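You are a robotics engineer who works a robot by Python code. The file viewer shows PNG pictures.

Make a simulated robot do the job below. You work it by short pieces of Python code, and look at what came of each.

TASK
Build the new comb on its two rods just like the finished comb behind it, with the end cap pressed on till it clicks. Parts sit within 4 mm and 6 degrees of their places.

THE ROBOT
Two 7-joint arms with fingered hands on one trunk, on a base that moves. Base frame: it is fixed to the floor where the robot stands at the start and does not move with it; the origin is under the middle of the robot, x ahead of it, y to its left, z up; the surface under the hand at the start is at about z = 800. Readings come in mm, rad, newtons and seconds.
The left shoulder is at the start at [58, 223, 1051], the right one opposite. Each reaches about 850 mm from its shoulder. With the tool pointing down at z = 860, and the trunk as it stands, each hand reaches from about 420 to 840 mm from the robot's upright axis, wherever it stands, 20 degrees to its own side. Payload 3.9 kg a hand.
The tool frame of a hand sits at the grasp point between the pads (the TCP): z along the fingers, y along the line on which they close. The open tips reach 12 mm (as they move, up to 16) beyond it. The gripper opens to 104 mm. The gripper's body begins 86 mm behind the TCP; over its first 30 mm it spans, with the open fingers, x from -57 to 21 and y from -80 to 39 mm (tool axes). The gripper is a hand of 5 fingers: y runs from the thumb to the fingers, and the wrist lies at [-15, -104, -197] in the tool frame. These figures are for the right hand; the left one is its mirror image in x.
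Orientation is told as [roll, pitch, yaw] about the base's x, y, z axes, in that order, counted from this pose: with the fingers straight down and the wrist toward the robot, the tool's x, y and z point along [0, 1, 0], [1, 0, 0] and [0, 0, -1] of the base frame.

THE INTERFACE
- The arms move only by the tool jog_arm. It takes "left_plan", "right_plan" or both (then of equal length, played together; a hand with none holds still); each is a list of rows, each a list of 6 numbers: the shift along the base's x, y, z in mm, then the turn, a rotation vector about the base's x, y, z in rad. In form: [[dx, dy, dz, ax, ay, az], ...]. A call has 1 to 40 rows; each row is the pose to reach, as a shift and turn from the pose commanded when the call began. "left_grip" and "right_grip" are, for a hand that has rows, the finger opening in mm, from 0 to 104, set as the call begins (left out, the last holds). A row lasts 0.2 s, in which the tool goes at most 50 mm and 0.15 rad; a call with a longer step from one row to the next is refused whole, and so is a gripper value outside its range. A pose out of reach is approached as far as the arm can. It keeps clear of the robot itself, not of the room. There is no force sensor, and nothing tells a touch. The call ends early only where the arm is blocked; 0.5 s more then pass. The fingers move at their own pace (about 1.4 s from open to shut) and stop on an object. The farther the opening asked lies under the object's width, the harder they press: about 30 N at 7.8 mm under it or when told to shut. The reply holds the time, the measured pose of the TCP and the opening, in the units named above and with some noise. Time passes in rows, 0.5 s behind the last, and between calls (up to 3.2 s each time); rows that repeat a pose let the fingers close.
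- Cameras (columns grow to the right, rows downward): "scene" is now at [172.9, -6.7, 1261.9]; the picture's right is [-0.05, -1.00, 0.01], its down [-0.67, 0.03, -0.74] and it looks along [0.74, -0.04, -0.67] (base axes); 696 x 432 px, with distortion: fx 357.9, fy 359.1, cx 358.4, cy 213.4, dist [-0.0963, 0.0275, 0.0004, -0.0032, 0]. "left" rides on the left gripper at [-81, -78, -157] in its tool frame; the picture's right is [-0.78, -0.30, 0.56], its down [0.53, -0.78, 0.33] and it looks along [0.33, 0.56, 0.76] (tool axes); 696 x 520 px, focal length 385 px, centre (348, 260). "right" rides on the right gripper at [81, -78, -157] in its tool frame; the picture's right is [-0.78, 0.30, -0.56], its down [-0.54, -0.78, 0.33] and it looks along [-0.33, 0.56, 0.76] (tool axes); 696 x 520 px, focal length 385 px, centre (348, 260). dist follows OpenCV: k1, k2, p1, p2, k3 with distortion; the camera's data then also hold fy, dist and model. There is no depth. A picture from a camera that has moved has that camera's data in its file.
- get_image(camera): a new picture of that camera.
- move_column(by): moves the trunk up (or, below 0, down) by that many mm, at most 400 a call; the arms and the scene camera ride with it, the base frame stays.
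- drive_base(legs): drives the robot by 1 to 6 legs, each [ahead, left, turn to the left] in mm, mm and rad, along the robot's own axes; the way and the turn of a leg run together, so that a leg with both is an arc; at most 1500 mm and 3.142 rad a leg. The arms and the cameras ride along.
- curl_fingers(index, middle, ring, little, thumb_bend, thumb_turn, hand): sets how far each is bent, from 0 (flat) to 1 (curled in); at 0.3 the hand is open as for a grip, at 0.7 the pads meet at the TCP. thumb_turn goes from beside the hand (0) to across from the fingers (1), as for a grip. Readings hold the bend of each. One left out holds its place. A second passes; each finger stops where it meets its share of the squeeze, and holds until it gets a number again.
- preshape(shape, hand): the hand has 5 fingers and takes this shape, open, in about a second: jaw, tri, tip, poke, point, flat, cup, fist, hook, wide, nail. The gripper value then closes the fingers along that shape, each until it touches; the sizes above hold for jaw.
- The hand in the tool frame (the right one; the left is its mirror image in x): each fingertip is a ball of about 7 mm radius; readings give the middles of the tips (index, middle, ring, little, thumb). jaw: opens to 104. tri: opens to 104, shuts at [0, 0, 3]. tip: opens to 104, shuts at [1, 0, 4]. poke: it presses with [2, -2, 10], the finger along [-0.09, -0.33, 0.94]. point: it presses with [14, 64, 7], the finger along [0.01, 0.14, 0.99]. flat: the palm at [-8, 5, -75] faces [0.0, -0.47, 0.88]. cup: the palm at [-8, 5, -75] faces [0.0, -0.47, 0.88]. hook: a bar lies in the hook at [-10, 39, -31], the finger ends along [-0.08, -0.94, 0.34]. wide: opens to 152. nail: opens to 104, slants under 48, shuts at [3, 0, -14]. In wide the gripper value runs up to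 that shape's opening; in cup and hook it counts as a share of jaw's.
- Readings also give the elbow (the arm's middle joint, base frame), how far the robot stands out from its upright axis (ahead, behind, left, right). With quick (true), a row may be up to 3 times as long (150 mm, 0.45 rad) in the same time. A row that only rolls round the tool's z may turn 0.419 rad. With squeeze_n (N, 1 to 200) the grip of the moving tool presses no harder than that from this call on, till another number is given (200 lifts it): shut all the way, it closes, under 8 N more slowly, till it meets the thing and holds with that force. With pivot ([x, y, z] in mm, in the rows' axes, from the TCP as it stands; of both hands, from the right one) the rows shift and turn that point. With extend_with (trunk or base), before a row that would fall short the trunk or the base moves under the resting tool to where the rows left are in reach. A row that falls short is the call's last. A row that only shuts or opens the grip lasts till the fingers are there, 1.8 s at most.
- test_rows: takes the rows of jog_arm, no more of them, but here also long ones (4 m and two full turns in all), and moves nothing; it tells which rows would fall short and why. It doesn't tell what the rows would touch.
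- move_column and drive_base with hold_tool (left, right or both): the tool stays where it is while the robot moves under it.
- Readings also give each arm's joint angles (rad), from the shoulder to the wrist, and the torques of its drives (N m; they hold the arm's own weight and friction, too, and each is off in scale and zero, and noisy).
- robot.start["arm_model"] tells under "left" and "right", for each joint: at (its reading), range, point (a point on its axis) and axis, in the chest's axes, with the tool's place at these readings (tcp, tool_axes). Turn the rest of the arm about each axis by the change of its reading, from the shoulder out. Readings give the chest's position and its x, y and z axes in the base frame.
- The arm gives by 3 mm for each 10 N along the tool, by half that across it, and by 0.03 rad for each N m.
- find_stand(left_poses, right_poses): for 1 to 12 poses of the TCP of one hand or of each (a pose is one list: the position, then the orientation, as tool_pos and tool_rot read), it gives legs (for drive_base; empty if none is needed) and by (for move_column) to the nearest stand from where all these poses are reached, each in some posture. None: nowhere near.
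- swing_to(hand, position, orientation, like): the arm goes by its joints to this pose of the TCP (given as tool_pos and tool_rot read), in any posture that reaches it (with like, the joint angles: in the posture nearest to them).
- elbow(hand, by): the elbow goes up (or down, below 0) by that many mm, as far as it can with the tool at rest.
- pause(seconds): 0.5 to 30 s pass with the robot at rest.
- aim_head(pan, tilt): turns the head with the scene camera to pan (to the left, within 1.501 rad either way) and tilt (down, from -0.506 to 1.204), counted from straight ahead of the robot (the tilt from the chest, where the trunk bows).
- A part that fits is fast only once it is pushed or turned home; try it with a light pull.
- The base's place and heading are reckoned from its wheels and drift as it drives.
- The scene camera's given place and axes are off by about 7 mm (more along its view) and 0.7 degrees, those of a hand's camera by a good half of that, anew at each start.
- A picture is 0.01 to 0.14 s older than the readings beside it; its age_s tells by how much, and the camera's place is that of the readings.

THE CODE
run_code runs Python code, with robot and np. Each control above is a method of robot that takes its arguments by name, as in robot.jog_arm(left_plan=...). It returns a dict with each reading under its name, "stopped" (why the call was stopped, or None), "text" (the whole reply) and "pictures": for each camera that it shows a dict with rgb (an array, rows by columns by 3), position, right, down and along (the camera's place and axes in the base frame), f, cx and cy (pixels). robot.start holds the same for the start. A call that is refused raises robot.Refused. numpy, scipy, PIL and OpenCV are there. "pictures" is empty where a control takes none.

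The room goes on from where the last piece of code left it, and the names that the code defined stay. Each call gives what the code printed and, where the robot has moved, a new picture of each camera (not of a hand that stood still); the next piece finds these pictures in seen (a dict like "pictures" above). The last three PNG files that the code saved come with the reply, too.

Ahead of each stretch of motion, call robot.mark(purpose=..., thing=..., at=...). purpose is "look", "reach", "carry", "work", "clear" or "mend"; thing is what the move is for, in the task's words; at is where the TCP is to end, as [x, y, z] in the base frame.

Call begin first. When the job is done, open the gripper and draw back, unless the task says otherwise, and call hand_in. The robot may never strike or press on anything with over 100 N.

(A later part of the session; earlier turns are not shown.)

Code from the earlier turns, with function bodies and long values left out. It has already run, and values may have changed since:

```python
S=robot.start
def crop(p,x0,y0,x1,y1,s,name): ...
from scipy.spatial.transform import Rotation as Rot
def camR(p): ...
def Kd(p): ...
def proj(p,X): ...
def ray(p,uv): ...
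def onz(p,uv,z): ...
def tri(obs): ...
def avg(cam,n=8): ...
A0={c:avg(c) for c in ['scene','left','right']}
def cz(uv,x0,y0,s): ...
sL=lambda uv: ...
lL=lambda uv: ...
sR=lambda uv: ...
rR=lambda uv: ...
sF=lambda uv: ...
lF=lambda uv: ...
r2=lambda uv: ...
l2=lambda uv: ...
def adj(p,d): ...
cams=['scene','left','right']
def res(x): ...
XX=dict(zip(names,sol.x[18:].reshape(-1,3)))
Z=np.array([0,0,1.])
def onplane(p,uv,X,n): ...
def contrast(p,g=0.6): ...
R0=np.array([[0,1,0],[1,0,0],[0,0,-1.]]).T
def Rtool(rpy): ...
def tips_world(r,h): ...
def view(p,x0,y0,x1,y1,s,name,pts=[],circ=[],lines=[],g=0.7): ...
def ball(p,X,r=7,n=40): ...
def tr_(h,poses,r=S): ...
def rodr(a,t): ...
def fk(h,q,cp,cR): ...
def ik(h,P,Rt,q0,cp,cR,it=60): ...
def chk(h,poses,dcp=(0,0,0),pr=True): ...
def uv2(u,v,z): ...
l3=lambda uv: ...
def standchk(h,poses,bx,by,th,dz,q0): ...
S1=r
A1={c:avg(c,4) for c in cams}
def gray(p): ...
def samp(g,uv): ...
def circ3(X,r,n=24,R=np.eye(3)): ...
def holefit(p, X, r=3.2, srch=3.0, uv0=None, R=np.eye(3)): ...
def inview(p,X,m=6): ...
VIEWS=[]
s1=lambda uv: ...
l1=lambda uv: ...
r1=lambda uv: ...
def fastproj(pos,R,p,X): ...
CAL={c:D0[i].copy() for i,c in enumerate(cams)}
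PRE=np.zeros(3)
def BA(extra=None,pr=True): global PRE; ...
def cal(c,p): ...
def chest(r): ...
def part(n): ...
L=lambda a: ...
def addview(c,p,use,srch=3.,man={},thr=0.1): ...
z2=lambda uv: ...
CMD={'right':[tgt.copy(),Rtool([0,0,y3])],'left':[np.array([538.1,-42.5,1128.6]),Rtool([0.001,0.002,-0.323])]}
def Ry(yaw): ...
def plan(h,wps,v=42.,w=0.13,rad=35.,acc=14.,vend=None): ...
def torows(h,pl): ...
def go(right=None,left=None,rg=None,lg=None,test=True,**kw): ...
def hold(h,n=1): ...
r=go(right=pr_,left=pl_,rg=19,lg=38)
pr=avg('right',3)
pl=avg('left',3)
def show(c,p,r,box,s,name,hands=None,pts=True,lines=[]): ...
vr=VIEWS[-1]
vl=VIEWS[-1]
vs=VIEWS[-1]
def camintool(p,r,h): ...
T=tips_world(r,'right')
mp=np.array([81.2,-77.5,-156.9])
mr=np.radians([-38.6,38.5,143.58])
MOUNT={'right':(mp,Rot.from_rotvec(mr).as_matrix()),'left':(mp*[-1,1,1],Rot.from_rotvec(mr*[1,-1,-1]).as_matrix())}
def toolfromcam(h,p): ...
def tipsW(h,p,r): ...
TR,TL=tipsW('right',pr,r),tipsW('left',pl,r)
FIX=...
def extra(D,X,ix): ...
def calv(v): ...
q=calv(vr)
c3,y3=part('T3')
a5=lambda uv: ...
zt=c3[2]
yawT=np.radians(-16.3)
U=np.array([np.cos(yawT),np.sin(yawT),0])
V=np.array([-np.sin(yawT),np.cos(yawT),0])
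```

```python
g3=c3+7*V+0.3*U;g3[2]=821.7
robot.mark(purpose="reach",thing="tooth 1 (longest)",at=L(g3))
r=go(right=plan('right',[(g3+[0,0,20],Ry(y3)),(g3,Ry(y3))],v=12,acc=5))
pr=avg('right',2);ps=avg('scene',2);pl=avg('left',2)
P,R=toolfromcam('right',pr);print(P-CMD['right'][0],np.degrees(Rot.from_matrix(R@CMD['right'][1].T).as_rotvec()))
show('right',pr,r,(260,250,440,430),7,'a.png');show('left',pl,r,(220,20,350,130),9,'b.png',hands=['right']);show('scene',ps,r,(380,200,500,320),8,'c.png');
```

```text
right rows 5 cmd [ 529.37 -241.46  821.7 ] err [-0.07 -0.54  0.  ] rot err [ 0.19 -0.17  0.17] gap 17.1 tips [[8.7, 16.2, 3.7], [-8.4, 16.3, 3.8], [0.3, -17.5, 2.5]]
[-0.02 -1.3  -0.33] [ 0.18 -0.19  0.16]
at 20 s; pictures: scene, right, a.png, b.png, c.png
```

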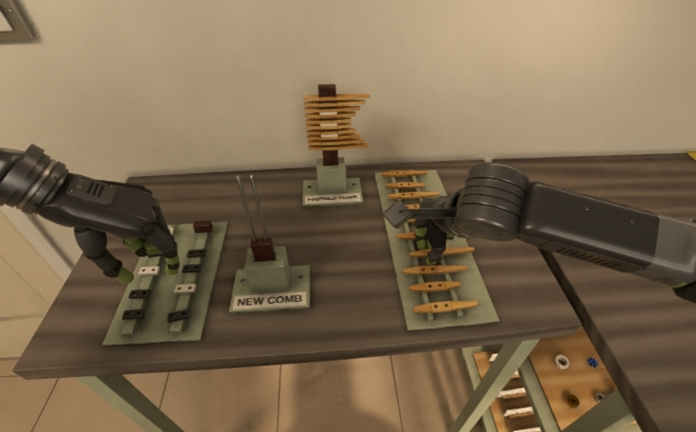

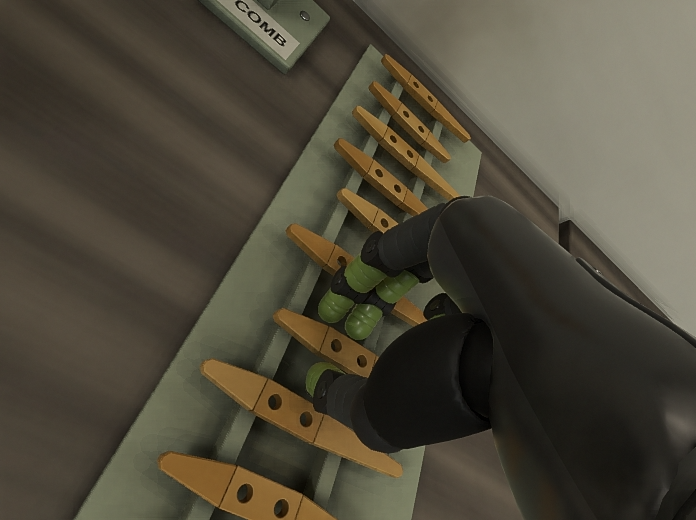

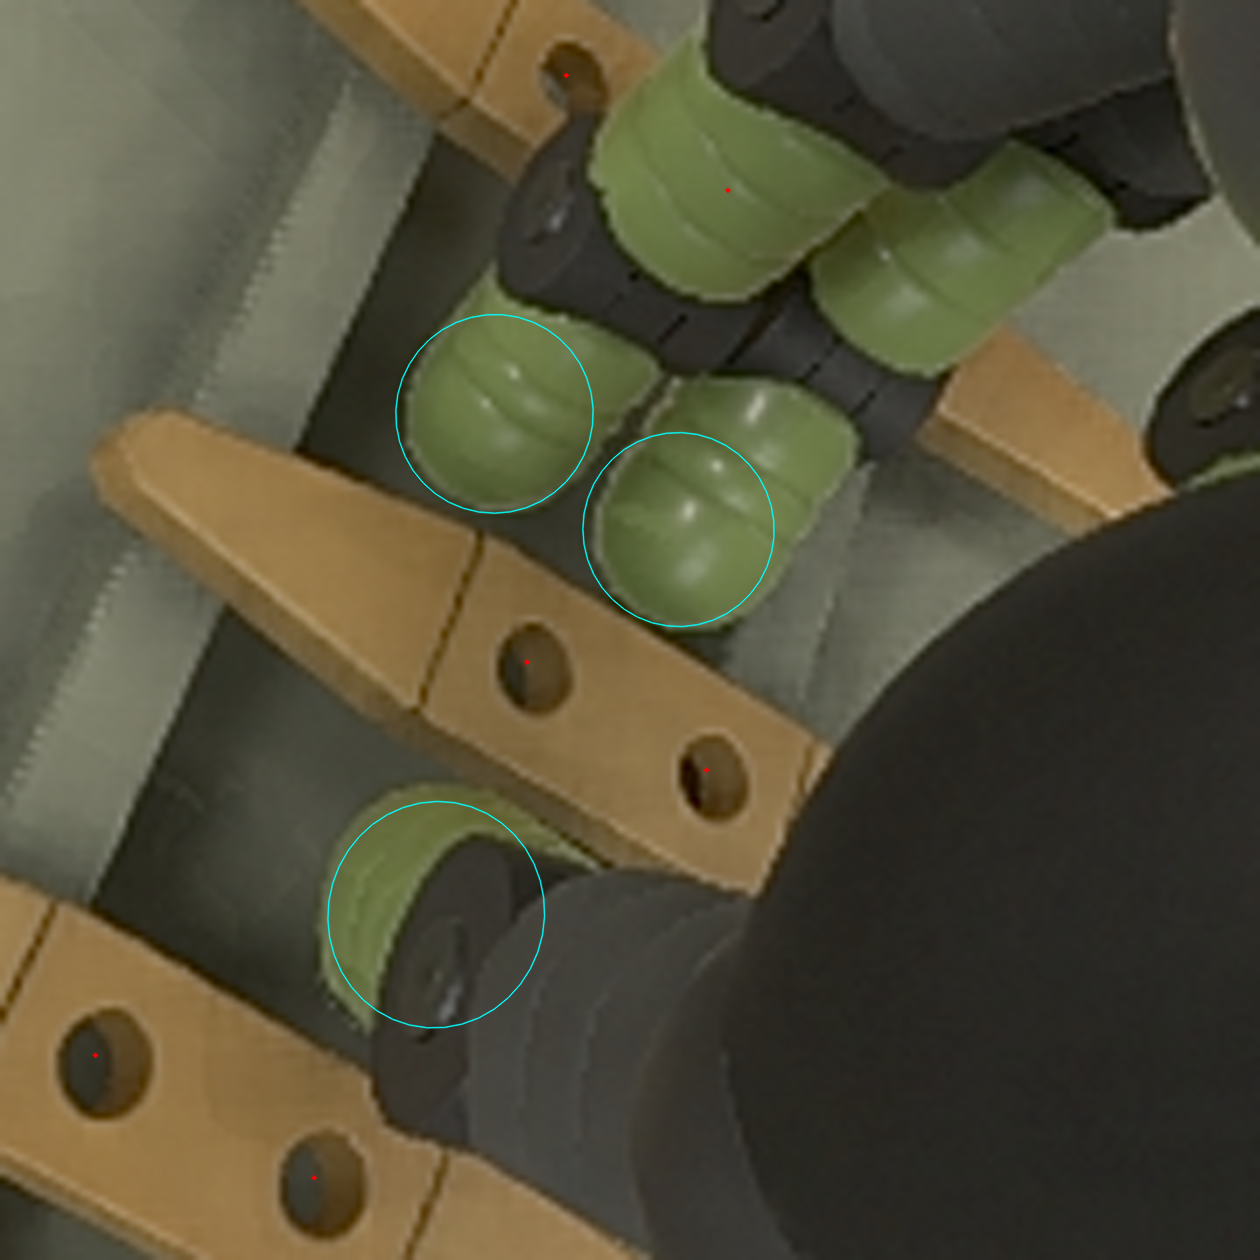

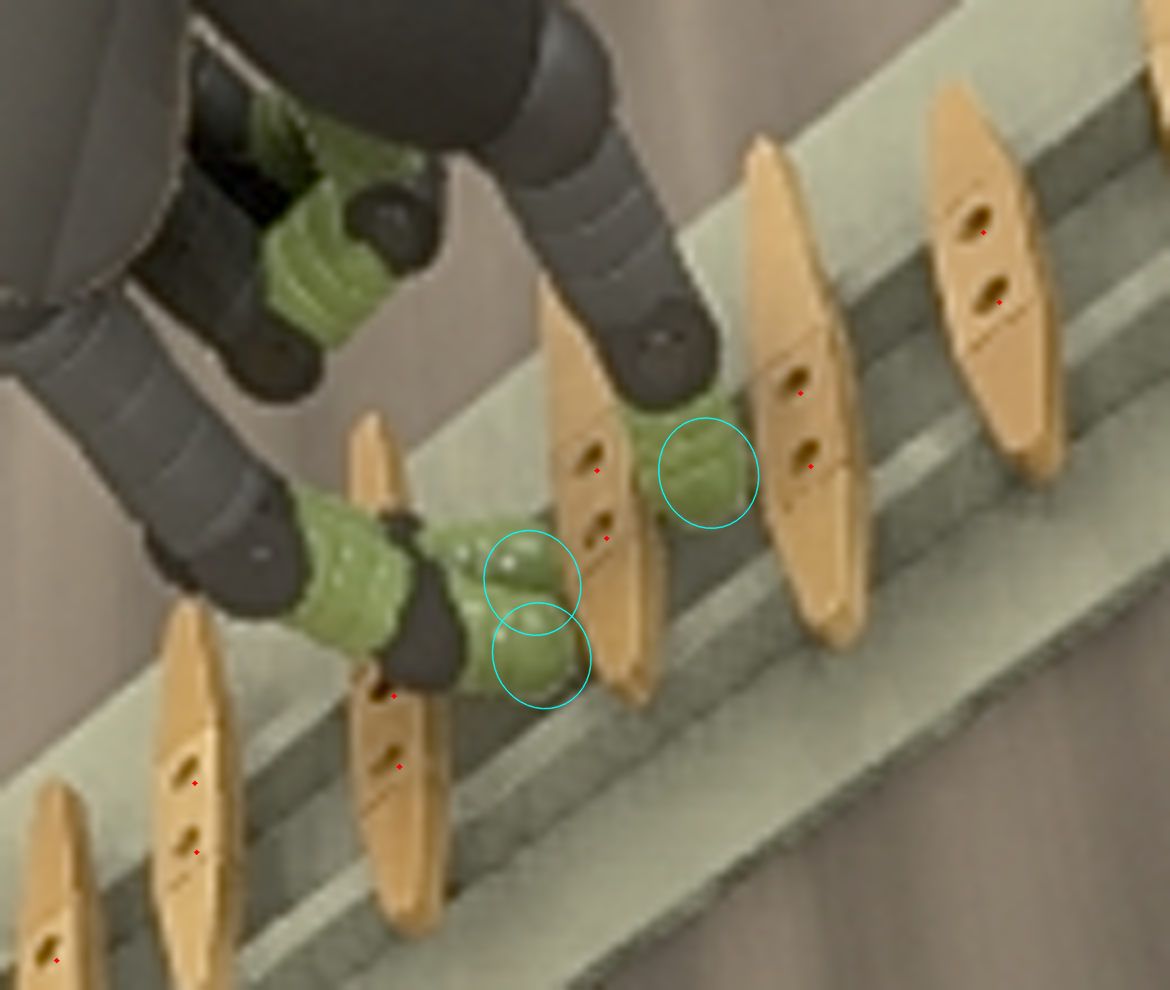

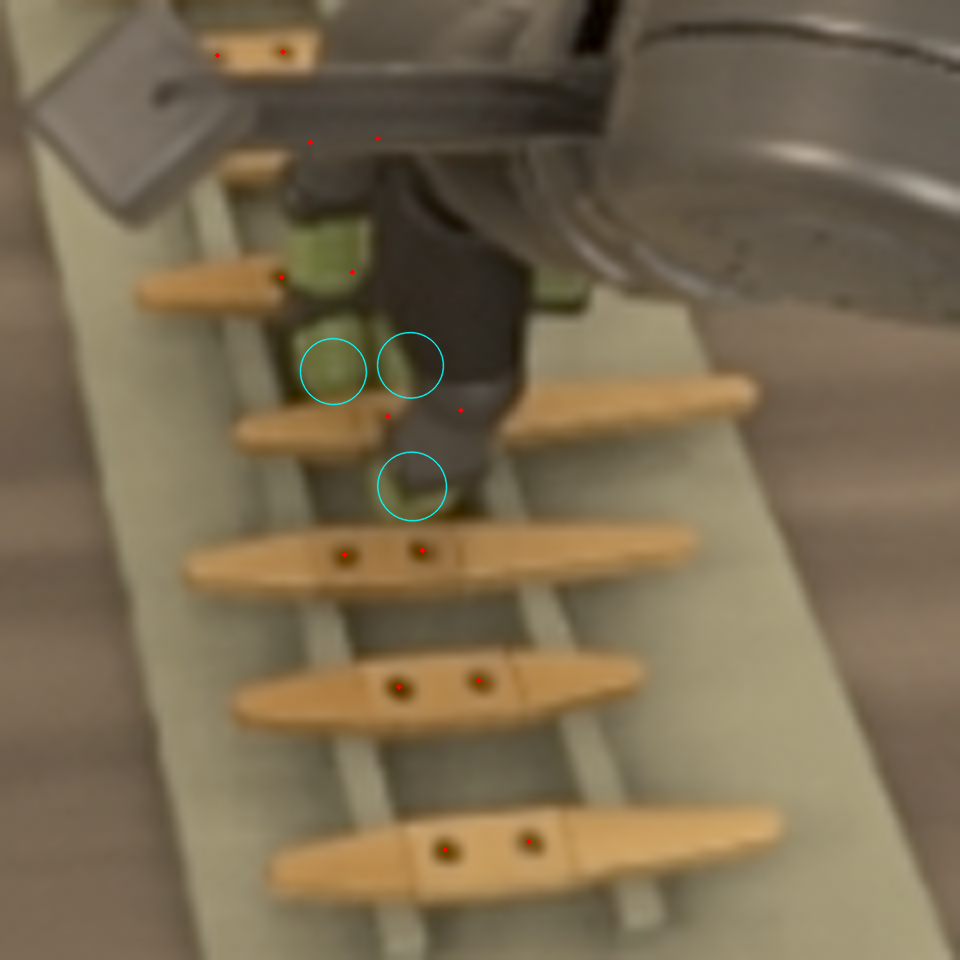

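```python
r=go(right=hold('right'),rg=0,squeeze_n=8,test=False)
print(r['time_s'],r['right_bend'])
pr1=avg('right',2)
show('right',pr1,r,(260,250,440,430),6,'a.png')
robot.mark(purpose="carry",thing="tooth 1 (longest)",at=[575,15,1030])
r=go(right=plan('right',[(CMD['right'][0]+[0,0,30],Ry(y3))],v=12,acc=5))
pr=avg('right',2);ps=avg('scene',2);pl=avg('left',2)
show('right',pr,r,(260,250,440,430),6,'b.png',pts=False);show('left',pl,r,(220,0,350,110),9,'c.png',hands=['right'],pts=False);
```

```text
right rows 1 cmd [ 529.37 -241.46  821.7 ] err [-0.07 -0.44  0.1 ] rot err [ 0.19 -0.17  0.17] gap 10.2 tips [[9.4, 11.4, 3.7], [-8.1, 11.6, 3.5], [0.2, -12.0, 2.8]]
20.9 [0.66, 0.66, 0.99, 1.0, 0.66, 1.0]
right rows 4 cmd [ 529.37 -241.46  851.7 ] err [-0.27  0.06 -0.7 ] rot err [ 0.19 -0.17  0.17] gap 9.7 tips [[9.4, 11.4, 3.7], [-9.0, 11.8, 4.4], [0.2, -12.0, 2.8]]
at 22 s; pictures: scene, right, a.png, b.png, c.png
```

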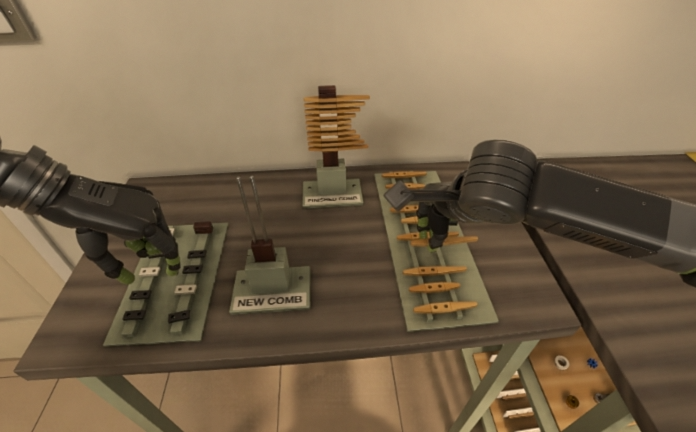

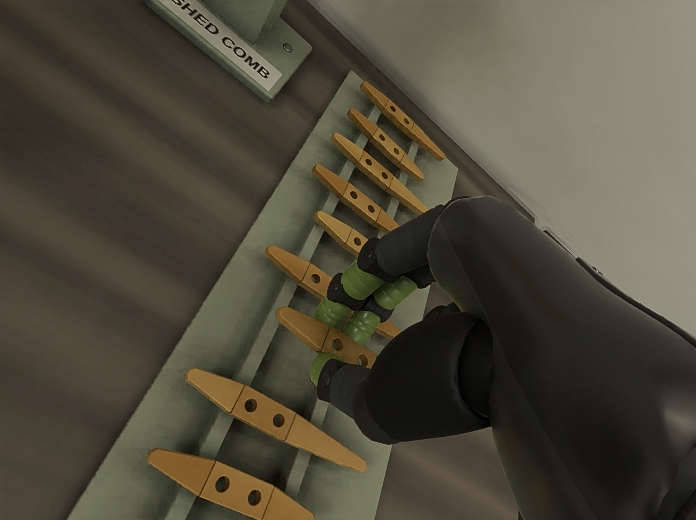

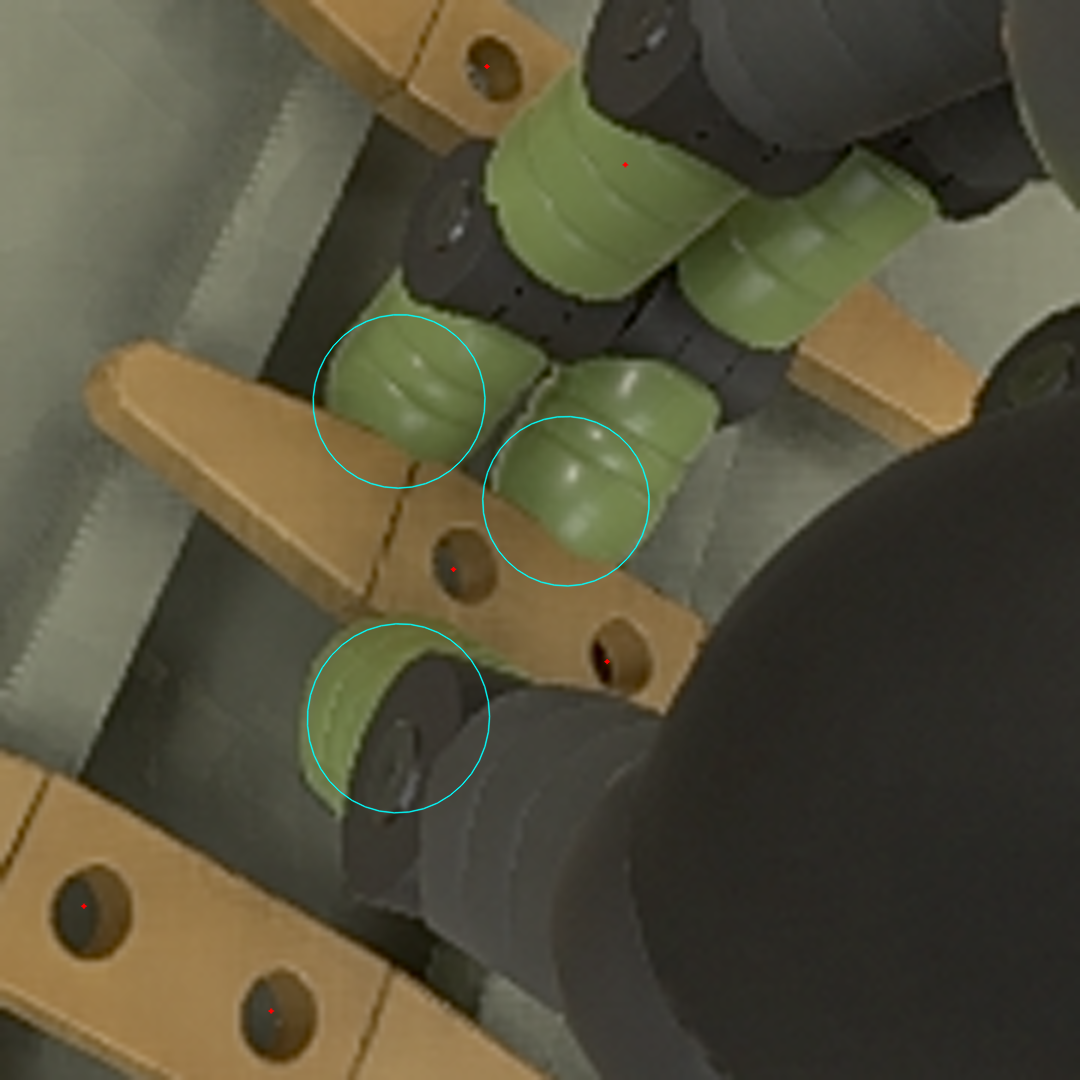

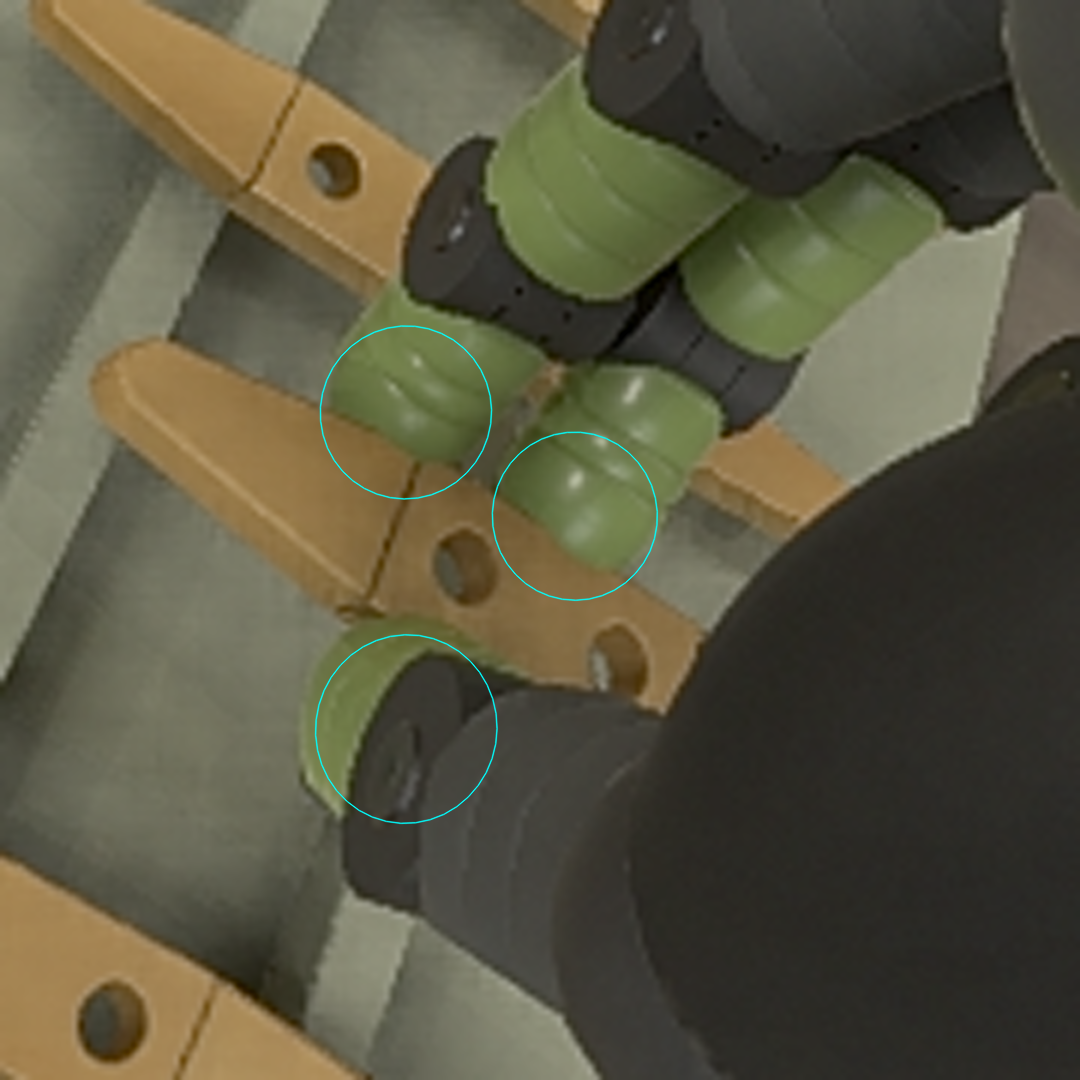

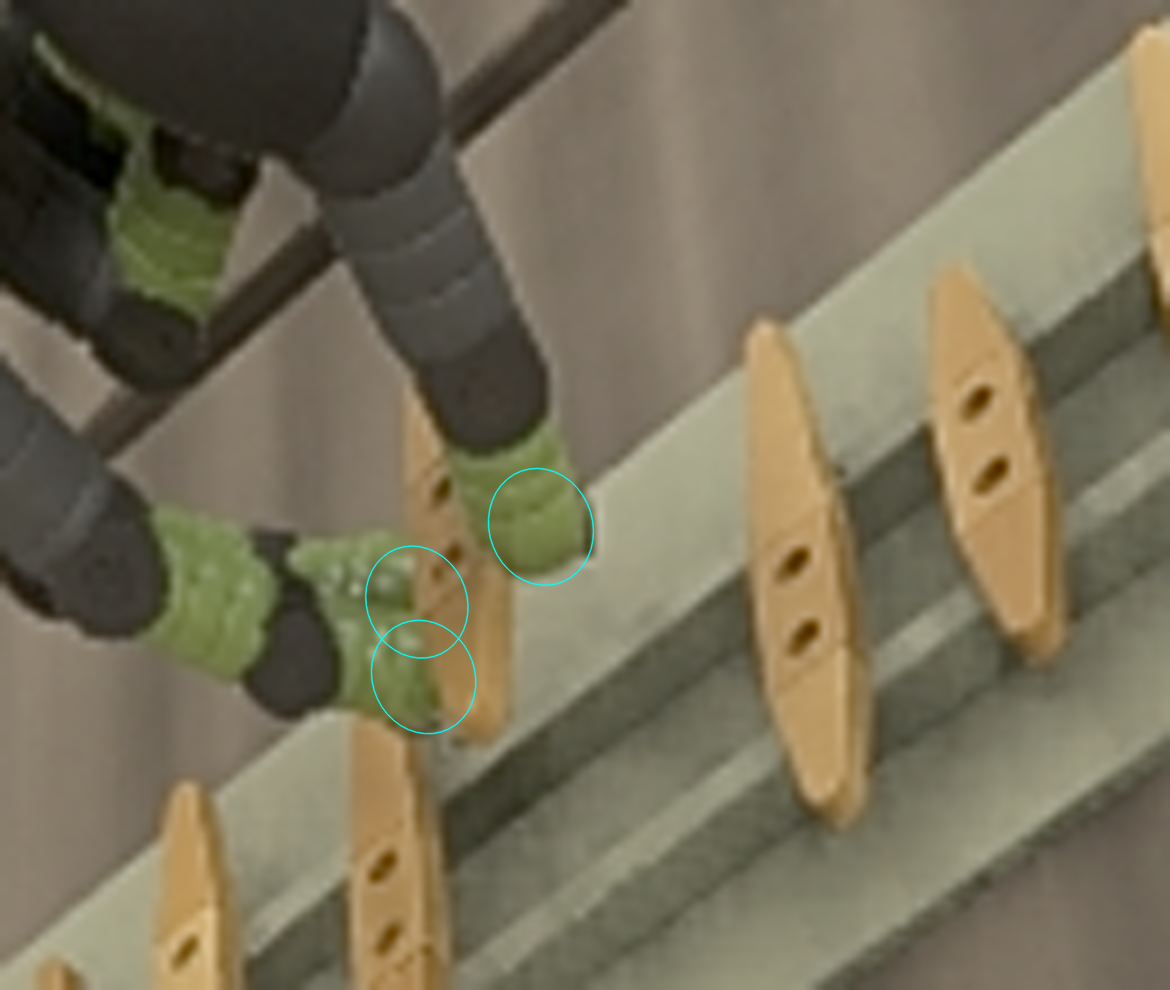

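```python
def edgehole(p,X,r=3.,srch=3.,uv0=None,R=np.eye(3),n=36,arc=None):
    # hole rim: colour step across the projected circle, any polarity, robust over the rim
    im=p['rgbf'] if 'rgbf' in p else p['rgb'].astype(float);im=np.log(im+15)
    c=proj(p,X)[0];e=proj(p,circ3(X,r,n,R))-c;t=np.roll(e,-1,0)-np.roll(e,1,0);nr=np.c_[t[:,1],-t[:,0]];nr/=np.linalg.norm(nr,axis=1)[:,None]
    nr*=np.sign((nr*e).sum(1))[:,None]
    if uv0 is not None:c=np.array(uv0,float)
    best=np.zeros(2)
    for rng,st in [(srch,.4),(.4,.08)]:
        a=np.arange(-rng,rng+1e-6,st);G=np.stack(np.meshgrid(a,a),-1).reshape(-1,2)+best
        P=c+G[:,None]+e;d=0
        for k in range(3):d=d+(samp(im[...,k],P+.7*nr)-samp(im[...,k],P-.7*nr))**2
        sc=(np.sqrt(d)**0.6).mean(1);best=G[sc.argmax()]
    return c+best,sc.max()
def inhand(h,p,ztool,guess,srch=5.):
    # holes in the tool frame, on the plane z=ztool; guess: two tool points
    q=cal(h,p);P,R=toolfromcam(h,p);out=[];uvs=[]
    for g in guess:
        uv,sc=edgehole(q,P+R@np.array([g[0],g[1],ztool]),3.,srch,R=R)
        X=onplane(q,uv,P+R[:,2]*ztool,R[:,2])[0];out.append(R.T@(X-P));uvs.append(uv)
    return np.array(out),uvs
P,R=toolfromcam('right',pr1);zh=(R.T@(c3-P))[2];print('z in hand',zh)
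H1,_=inhand('right',pr1,zh,[(1,0),(-15,0)]);H,uvs=inhand('right',pr,zh,[(1,0),(-15,0)]);print(H1,H,np.linalg.norm(H[0]-H[1]))
RODS=np.array([XX['rodL'],XX['rodR']]);rc=RODS.mean(0);d=RODS[0]-RODS[1];yR=np.arctan2(-d[0],d[1]);print(rc,np.degrees(yR))
def aim(h,H,ztop,rc_=None,yR_=None):
    # tool pose that puts the holes over the rods with the part's top at ztop
    rc_=rc if rc_ is None else rc_;yR_=yR if yR_ is None else yR_
    base=0 if h=='right' else -np.pi/2
    d=Ry(base)@(H[0]-H[1]);yaw=base+yR_-np.arctan2(-d[0],d[1]);R=Ry(yaw)
    return np.r_[rc_[:2],ztop]-R@H.mean(0),R
Pt,Rt=aim('right',H,1029.);print(Pt,np.degrees(Rot.from_matrix(Rt@R0.T).as_euler('xyz')))
w1=Pt-95*V+[0,0,22];w2=Pt+[0,0,22]
r=go(right=plan('right',[(w1,Rt),(w2,Rt),(Pt,Rt)],rad=[45,16]))
pr=avg('right',3);ps=avg('scene',3);pl=avg('left',3)
P,R=toolfromcam('right',pr);print(P-CMD['right'][0],np.degrees(Rot.from_matrix(R@CMD['right'][1].T).as_rotvec()))
def rodlines(q,z0=905): return [proj(q,[X+[0,0,0],np.r_[X[:2],z0]]) for X in RODS]+[ball(q,X,2) for X in RODS]
def boxat(q,X,w,h=None):
    h=h or w;u,v=proj(q,X)[0].round().astype(int);H_,W_=q['rgb'].shape[:2];x0=int(np.clip(u-w//2,0,W_-w));y0=int(np.clip(v-h//2,0,H_-h));return x0,y0,x0+w,y0+h
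HW=P+H@R.T
for c,p,w,s,nm in (('right',pr,200,6,'a.png'),('left',pl,140,8,'b.png'),('scene',ps,110,9,'c.png')):
    q=cal(c,p);print(c,boxat(q,rc,w));view(q,*boxat(q,rc,w),s,nm,lines=rodlines(q)+[proj(q,circ3(X,3)) for X in HW])
```

```text
z in hand -0.2749299931258337
[[  1.1    0.06  -0.27]
 [-15.12   0.17  -0.27]] [[  0.98  -0.1   -0.27]
 [-15.03  -0.3   -0.27]] 16.02006131691177
[ 574.77   15.27 1015.91] -15.695041514414143
[ 576.78   22.   1028.73] [  0.     0.   -14.97]
right rows 12 cmd [ 576.78   22.   1028.73] err [ 0.12 -1.1   0.47] rot err [ 0.08 -0.14 -0.22] gap 9.7 tips [[9.4, 11.4, 3.7], [-9.0, 11.8, 4.4], [0.2, -12.0, 2.8]]
[ 1.23 -1.58 -0.17] [ 0.11 -0.15 -0.23]
right (233, 258, 433, 458)
left (53, 30, 193, 170)
scene (190, 121, 300, 231)
at 25 s; pictures: scene, right, a.png, b.png, c.png
```

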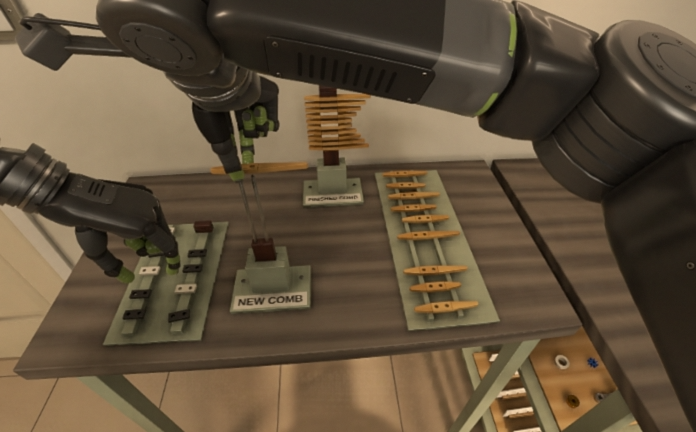

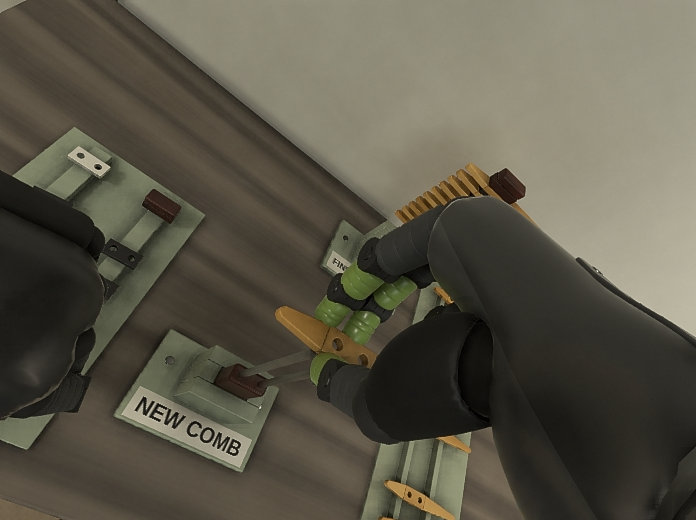

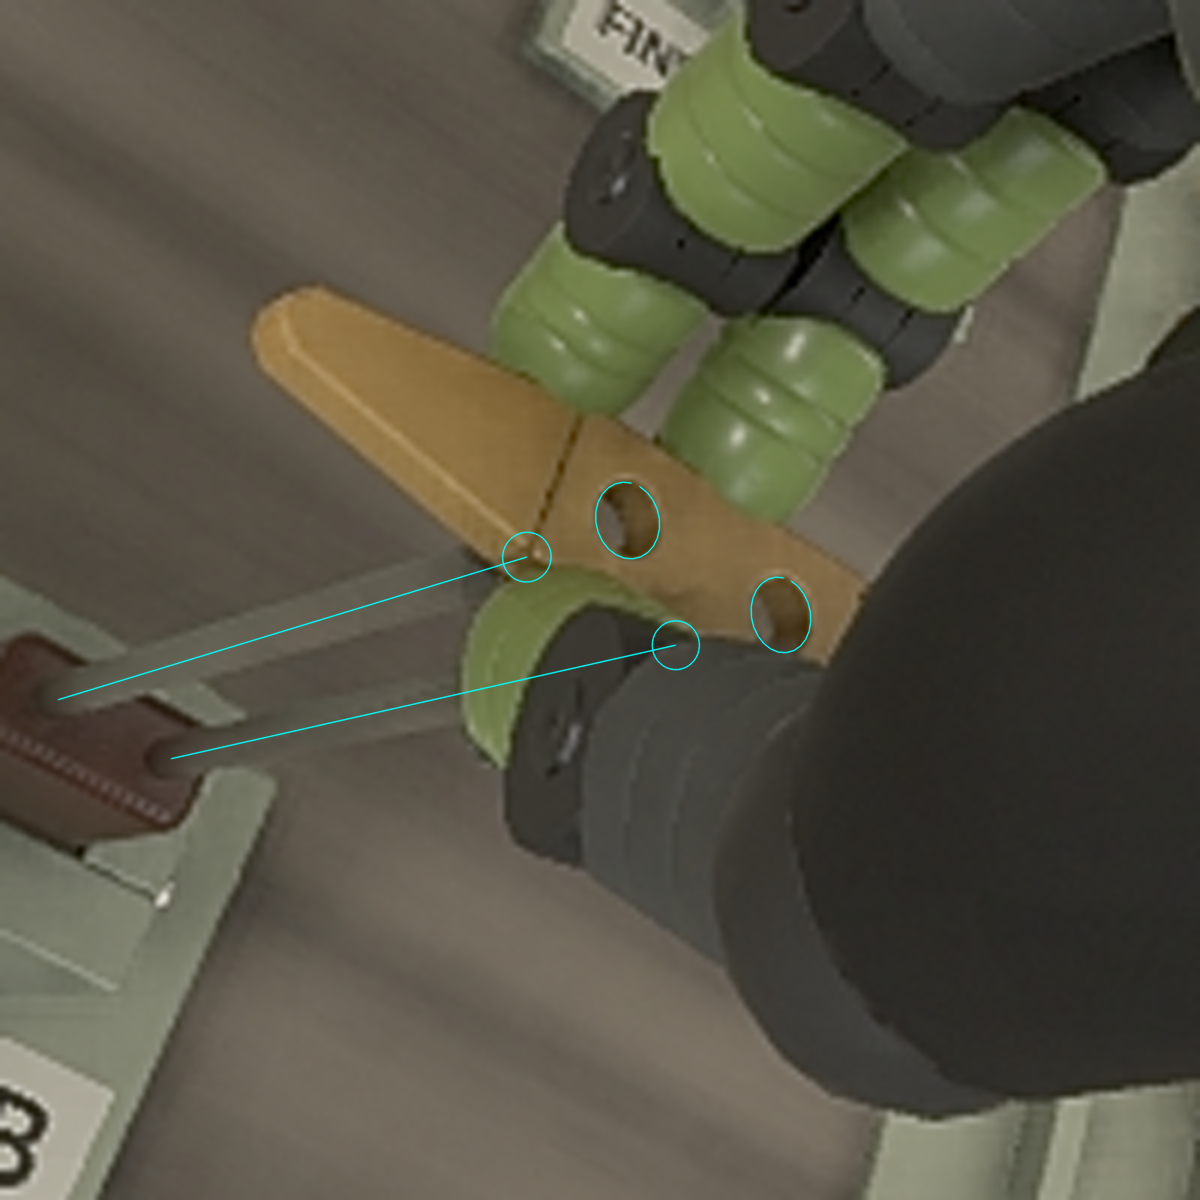

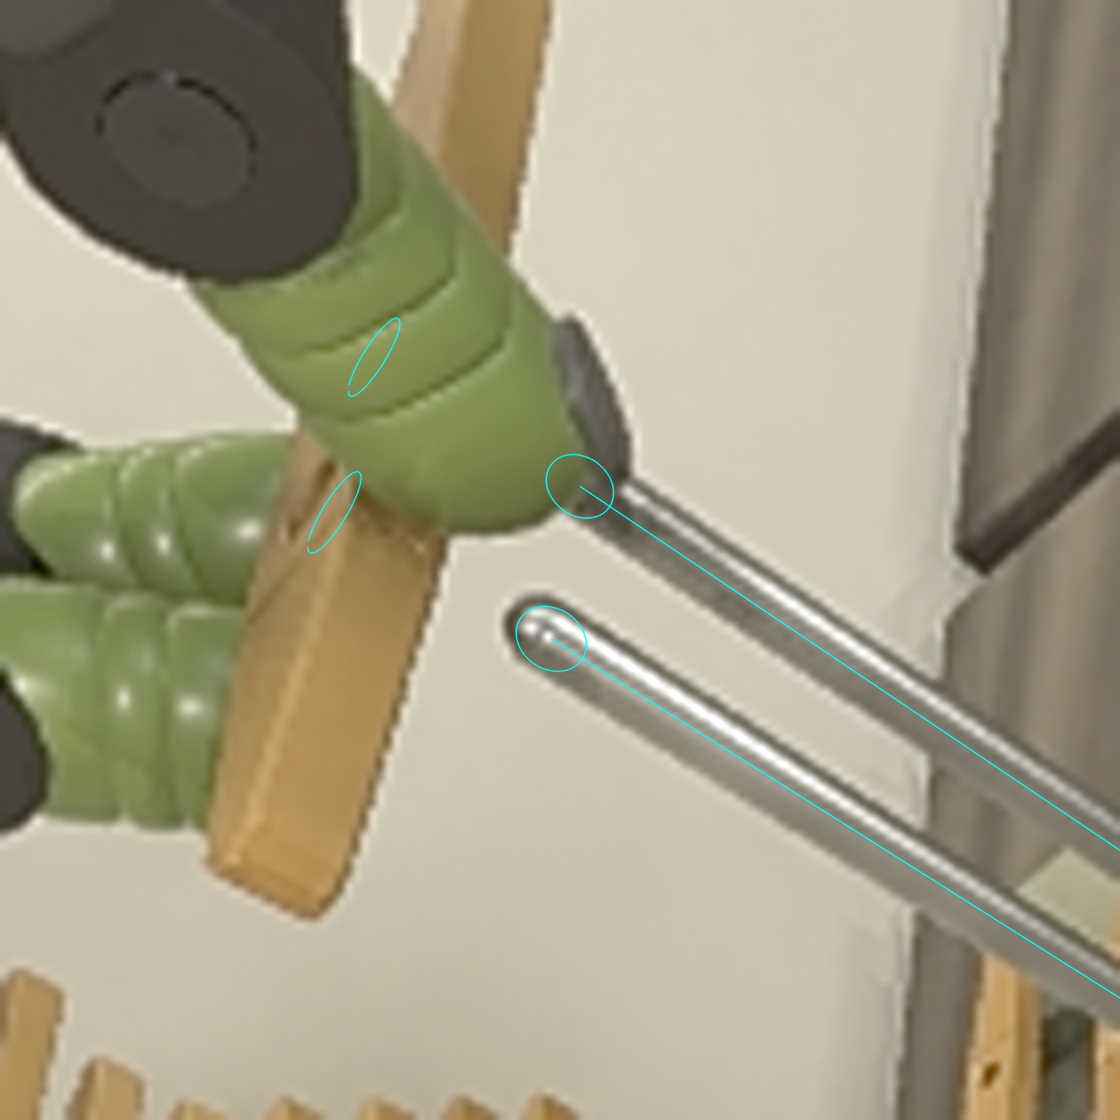

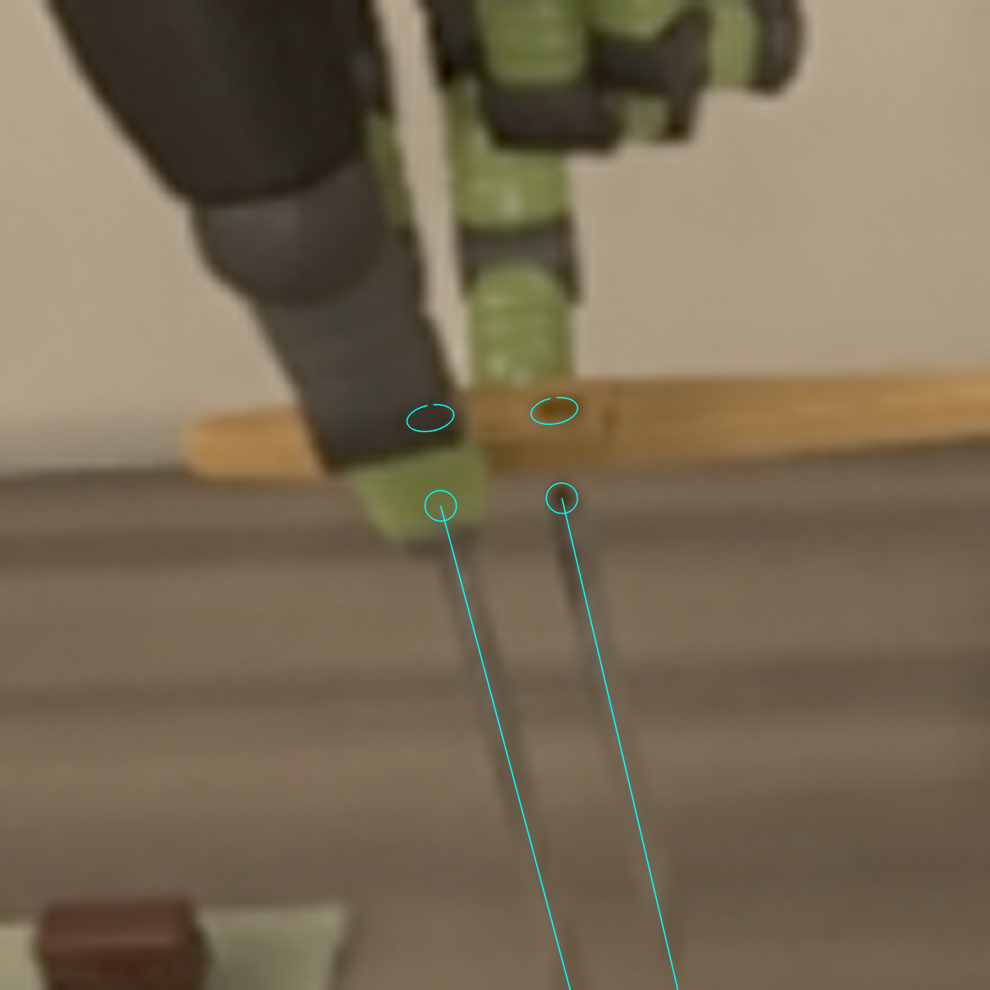

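```python
from scipy.spatial import ConvexHull
def rgbf(p): return p['rgbf'] if 'rgbf' in p else p['rgb'].astype(float)
def samp3(im,uv): return np.stack([samp(im[...,k],uv) for k in range(3)],-1)
def fp(q,X): return fastproj(q['position'],camR(q),q,np.atleast_2d(X))
def capsule(q,T,r,zs):
    # silhouette points of a vertical rod (3D), with outward image normals
    d=T-q['position'];s=np.cross(d,Z);s/=np.linalg.norm(s)
    side=[np.c_[np.tile(T[:2],(len(zs),1)),zs]+k*r*s for k in (1,-1)]
    dn=d/np.linalg.norm(d);up=np.cross(s,dn);up*=np.sign(up[2]);t=np.linspace(0.25,np.pi-.25,9)
    return side,T+r*(np.outer(np.cos(t),s)+np.outer(np.sin(t),up))
def rodfit(q,T,z0,z1,r=2.0,srch=2.5,tip=False,mask=None):
    im=np.log(rgbf(q)+15);zs=np.linspace(z0,z1,40);side,cap=capsule(q,T,r,zs)
    a,b=fp(q,side[0]),fp(q,side[1]);ax=fp(q,[T])[0]-fp(q,[T-[0,0,30]])[0];ax/=np.linalg.norm(ax);n=np.array([-ax[1],ax[0]])
    def step(P,nn): return np.minimum(np.linalg.norm(samp3(im,P+.7*nn)-samp3(im,P-.7*nn),axis=-1),.35)**.7
    w=((zs-z0)/(z1-z0))[None,:,None];best=np.zeros(2)
    for rng,st in [(srch,.35),(.35,.07)]:
        g=np.arange(-rng,rng+1e-6,st);G=np.stack(np.meshgrid(g,g),-1).reshape(-1,2)+best
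        G=G[np.abs(G[:,0]-G[:,1])<1.2]
        o=(G[:,0,None,None]*(1-w)+G[:,1,None,None]*w)*n
        sc=(step(a+o,n)+step(b+o,n)).mean(1);best=G[sc.argmax()]
    mid=(a+b)/2;out=dict(n=n,ax=ax,P0=np.r_[T[:2],z0],P1=np.r_[T[:2],z1],uv0=mid[0]+best[0]*n,uv1=mid[-1]+best[1]*n,off=best,sc=sc.max())
    if tip:
        c=fp(q,[T])[0];cp_=fp(q,cap);nn=(cp_-c)/np.linalg.norm(cp_-c,axis=1)[:,None];o=best[0]+(best[1]-best[0])*(T[2]-z0)/(z1-z0)
        g=np.arange(-3.5,3.5,.1);s2=step(cp_+o*n+g[:,None,None]*ax,nn).mean(1);out['tip']=c+o*n+g[s2.argmax()]*ax;out['dtip']=g[s2.argmax()]
    return out
for nm,c,p,z0,z1 in [('now','left',pl,935,1008),('now','right',pr,915,990),('now','scene',ps,915,1005),('hov','left',vl['p'],935,1012),('A0','left',A0['left'],925,1010),('A1','left',A1['left'],925,1010),('A0','scene',A0['scene'],915,1010),('A1','scene',A1['scene'],915,1010)]:
    q=cal(c,p)
    if nm=='A0':
        v=[v for v in VIEWS if v['p'] is p][0];RR=RODS@rodr(Z,PRE[2]).T+[PRE[0],PRE[1],0]
    else:RR=RODS
    for T in RR:
        best=[(rodfit(q,T,z0,z1,r_,tip=True),r_) for r_ in (1.9,2.0,2.1,2.2,2.3,2.4,2.5)]
        f,r_=max(best,key=lambda t:t[0]['sc']);print(nm,c,r_,f['off'],round(f['dtip'],2),round(f['sc'],2))
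```

```text
now left 2.1 [-0.68 -0.82] -1.3 0.89
now left 2.1 [-0.47 -0.05] -3.5 0.85
now right 2.5 [-0.19 -0.4 ] -3.5 0.87
now right 2.5 [-0.47  0.72] -3.1 0.57
now scene 2.5 [0.3  0.02] -3.5 0.53
now scene 2.5 [-0.05  0.02] -1.1 0.4
hov left 2.2 [-1.17 -0.4 ] -0.9 0.89
hov left 2.3 [ 0.58 -0.61] -1.2 0.85
A0 left 2.5 [0.51 0.3 ] -0.7 0.69
A0 left 2.5 [0.37 0.16] -0.5 0.6
A1 left 2.5 [-0.19 -0.26] -1.0 0.8
A1 left 2.4 [-0.4 -0.4] -0.9 0.74
A0 scene 2.4 [ 0.3  -0.68] 0.0 0.6
A0 scene 2.5 [-0.26 -0.05] -3.5 0.61
A1 scene 2.2 [ 0.79 -0.05] -0.4 0.58
A1 scene 2.5 [0.23 0.02] 0.3 0.46
at 25 s; pictures: none, as the robot has not moved
```

```python
TH_=5.5
def outline(Rl):
    if Rl is None: h=[(15,6),(-15,6)]
    else: h=[(40,1.6),(39,2.6),(15,6),(-15,6),(-Rl+1,2.6),(-Rl,1.6)]
    return np.array(h+[(x,-y) for x,y in h[::-1]],float)
def partR(yaw,roll=0,pitch=0):
    # columns: long axis (to the left), cross axis, up
    Rz=rodr(Z,yaw);return Rz@np.array([[0,-1,0],[1,0,0],[0,0,1.]])@Rot.from_euler('xy',[roll,pitch]).as_matrix()
def partlines(q,C,R,Rl,th=TH_):
    o=outline(Rl);o=np.vstack([o,o[:1]])
    top=C+np.c_[o,0*o[:,0]]@R.T;bot=top-th*R[:,2]
    return [fp(q,top),fp(q,bot)]+[fp(q,np.vstack([circ3(C+s*8*R[:,0],3,24,R),circ3(C+s*8*R[:,0],3,24,R)[:1]])) for s in (1,-1)]
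q=calv(vr);ls=[]
for n,Rl in (('T2',64),('T1',40),('T3',72)):
    c,y=part(n);ls+=partlines(q,c,partR(y),Rl)
view(q,135,310,365,520,6,'a.png',lines=ls)
def shifted(q,duv):
    q=dict(q);q['cx']=q['cx']+duv[0];q['cy']=q['cy']+duv[1];return q
Cw=HW.mean(0);dd=HW[0]-HW[1];yw=np.arctan2(-dd[0],dd[1])
ql=shifted(cal('left',pl),(-1.25,-1.0))
view(ql,60,60,150,150,14,'b.png',lines=partlines(ql,Cw,partR(yw),72)+rodlines(ql))
qs=cal('scene',ps)
view(qs,200,150,320,200,12,'c.png',lines=partlines(qs,Cw,partR(yw),72)+rodlines(qs));
```

```text
at 25 s; pictures: a.png, b.png, c.png
```

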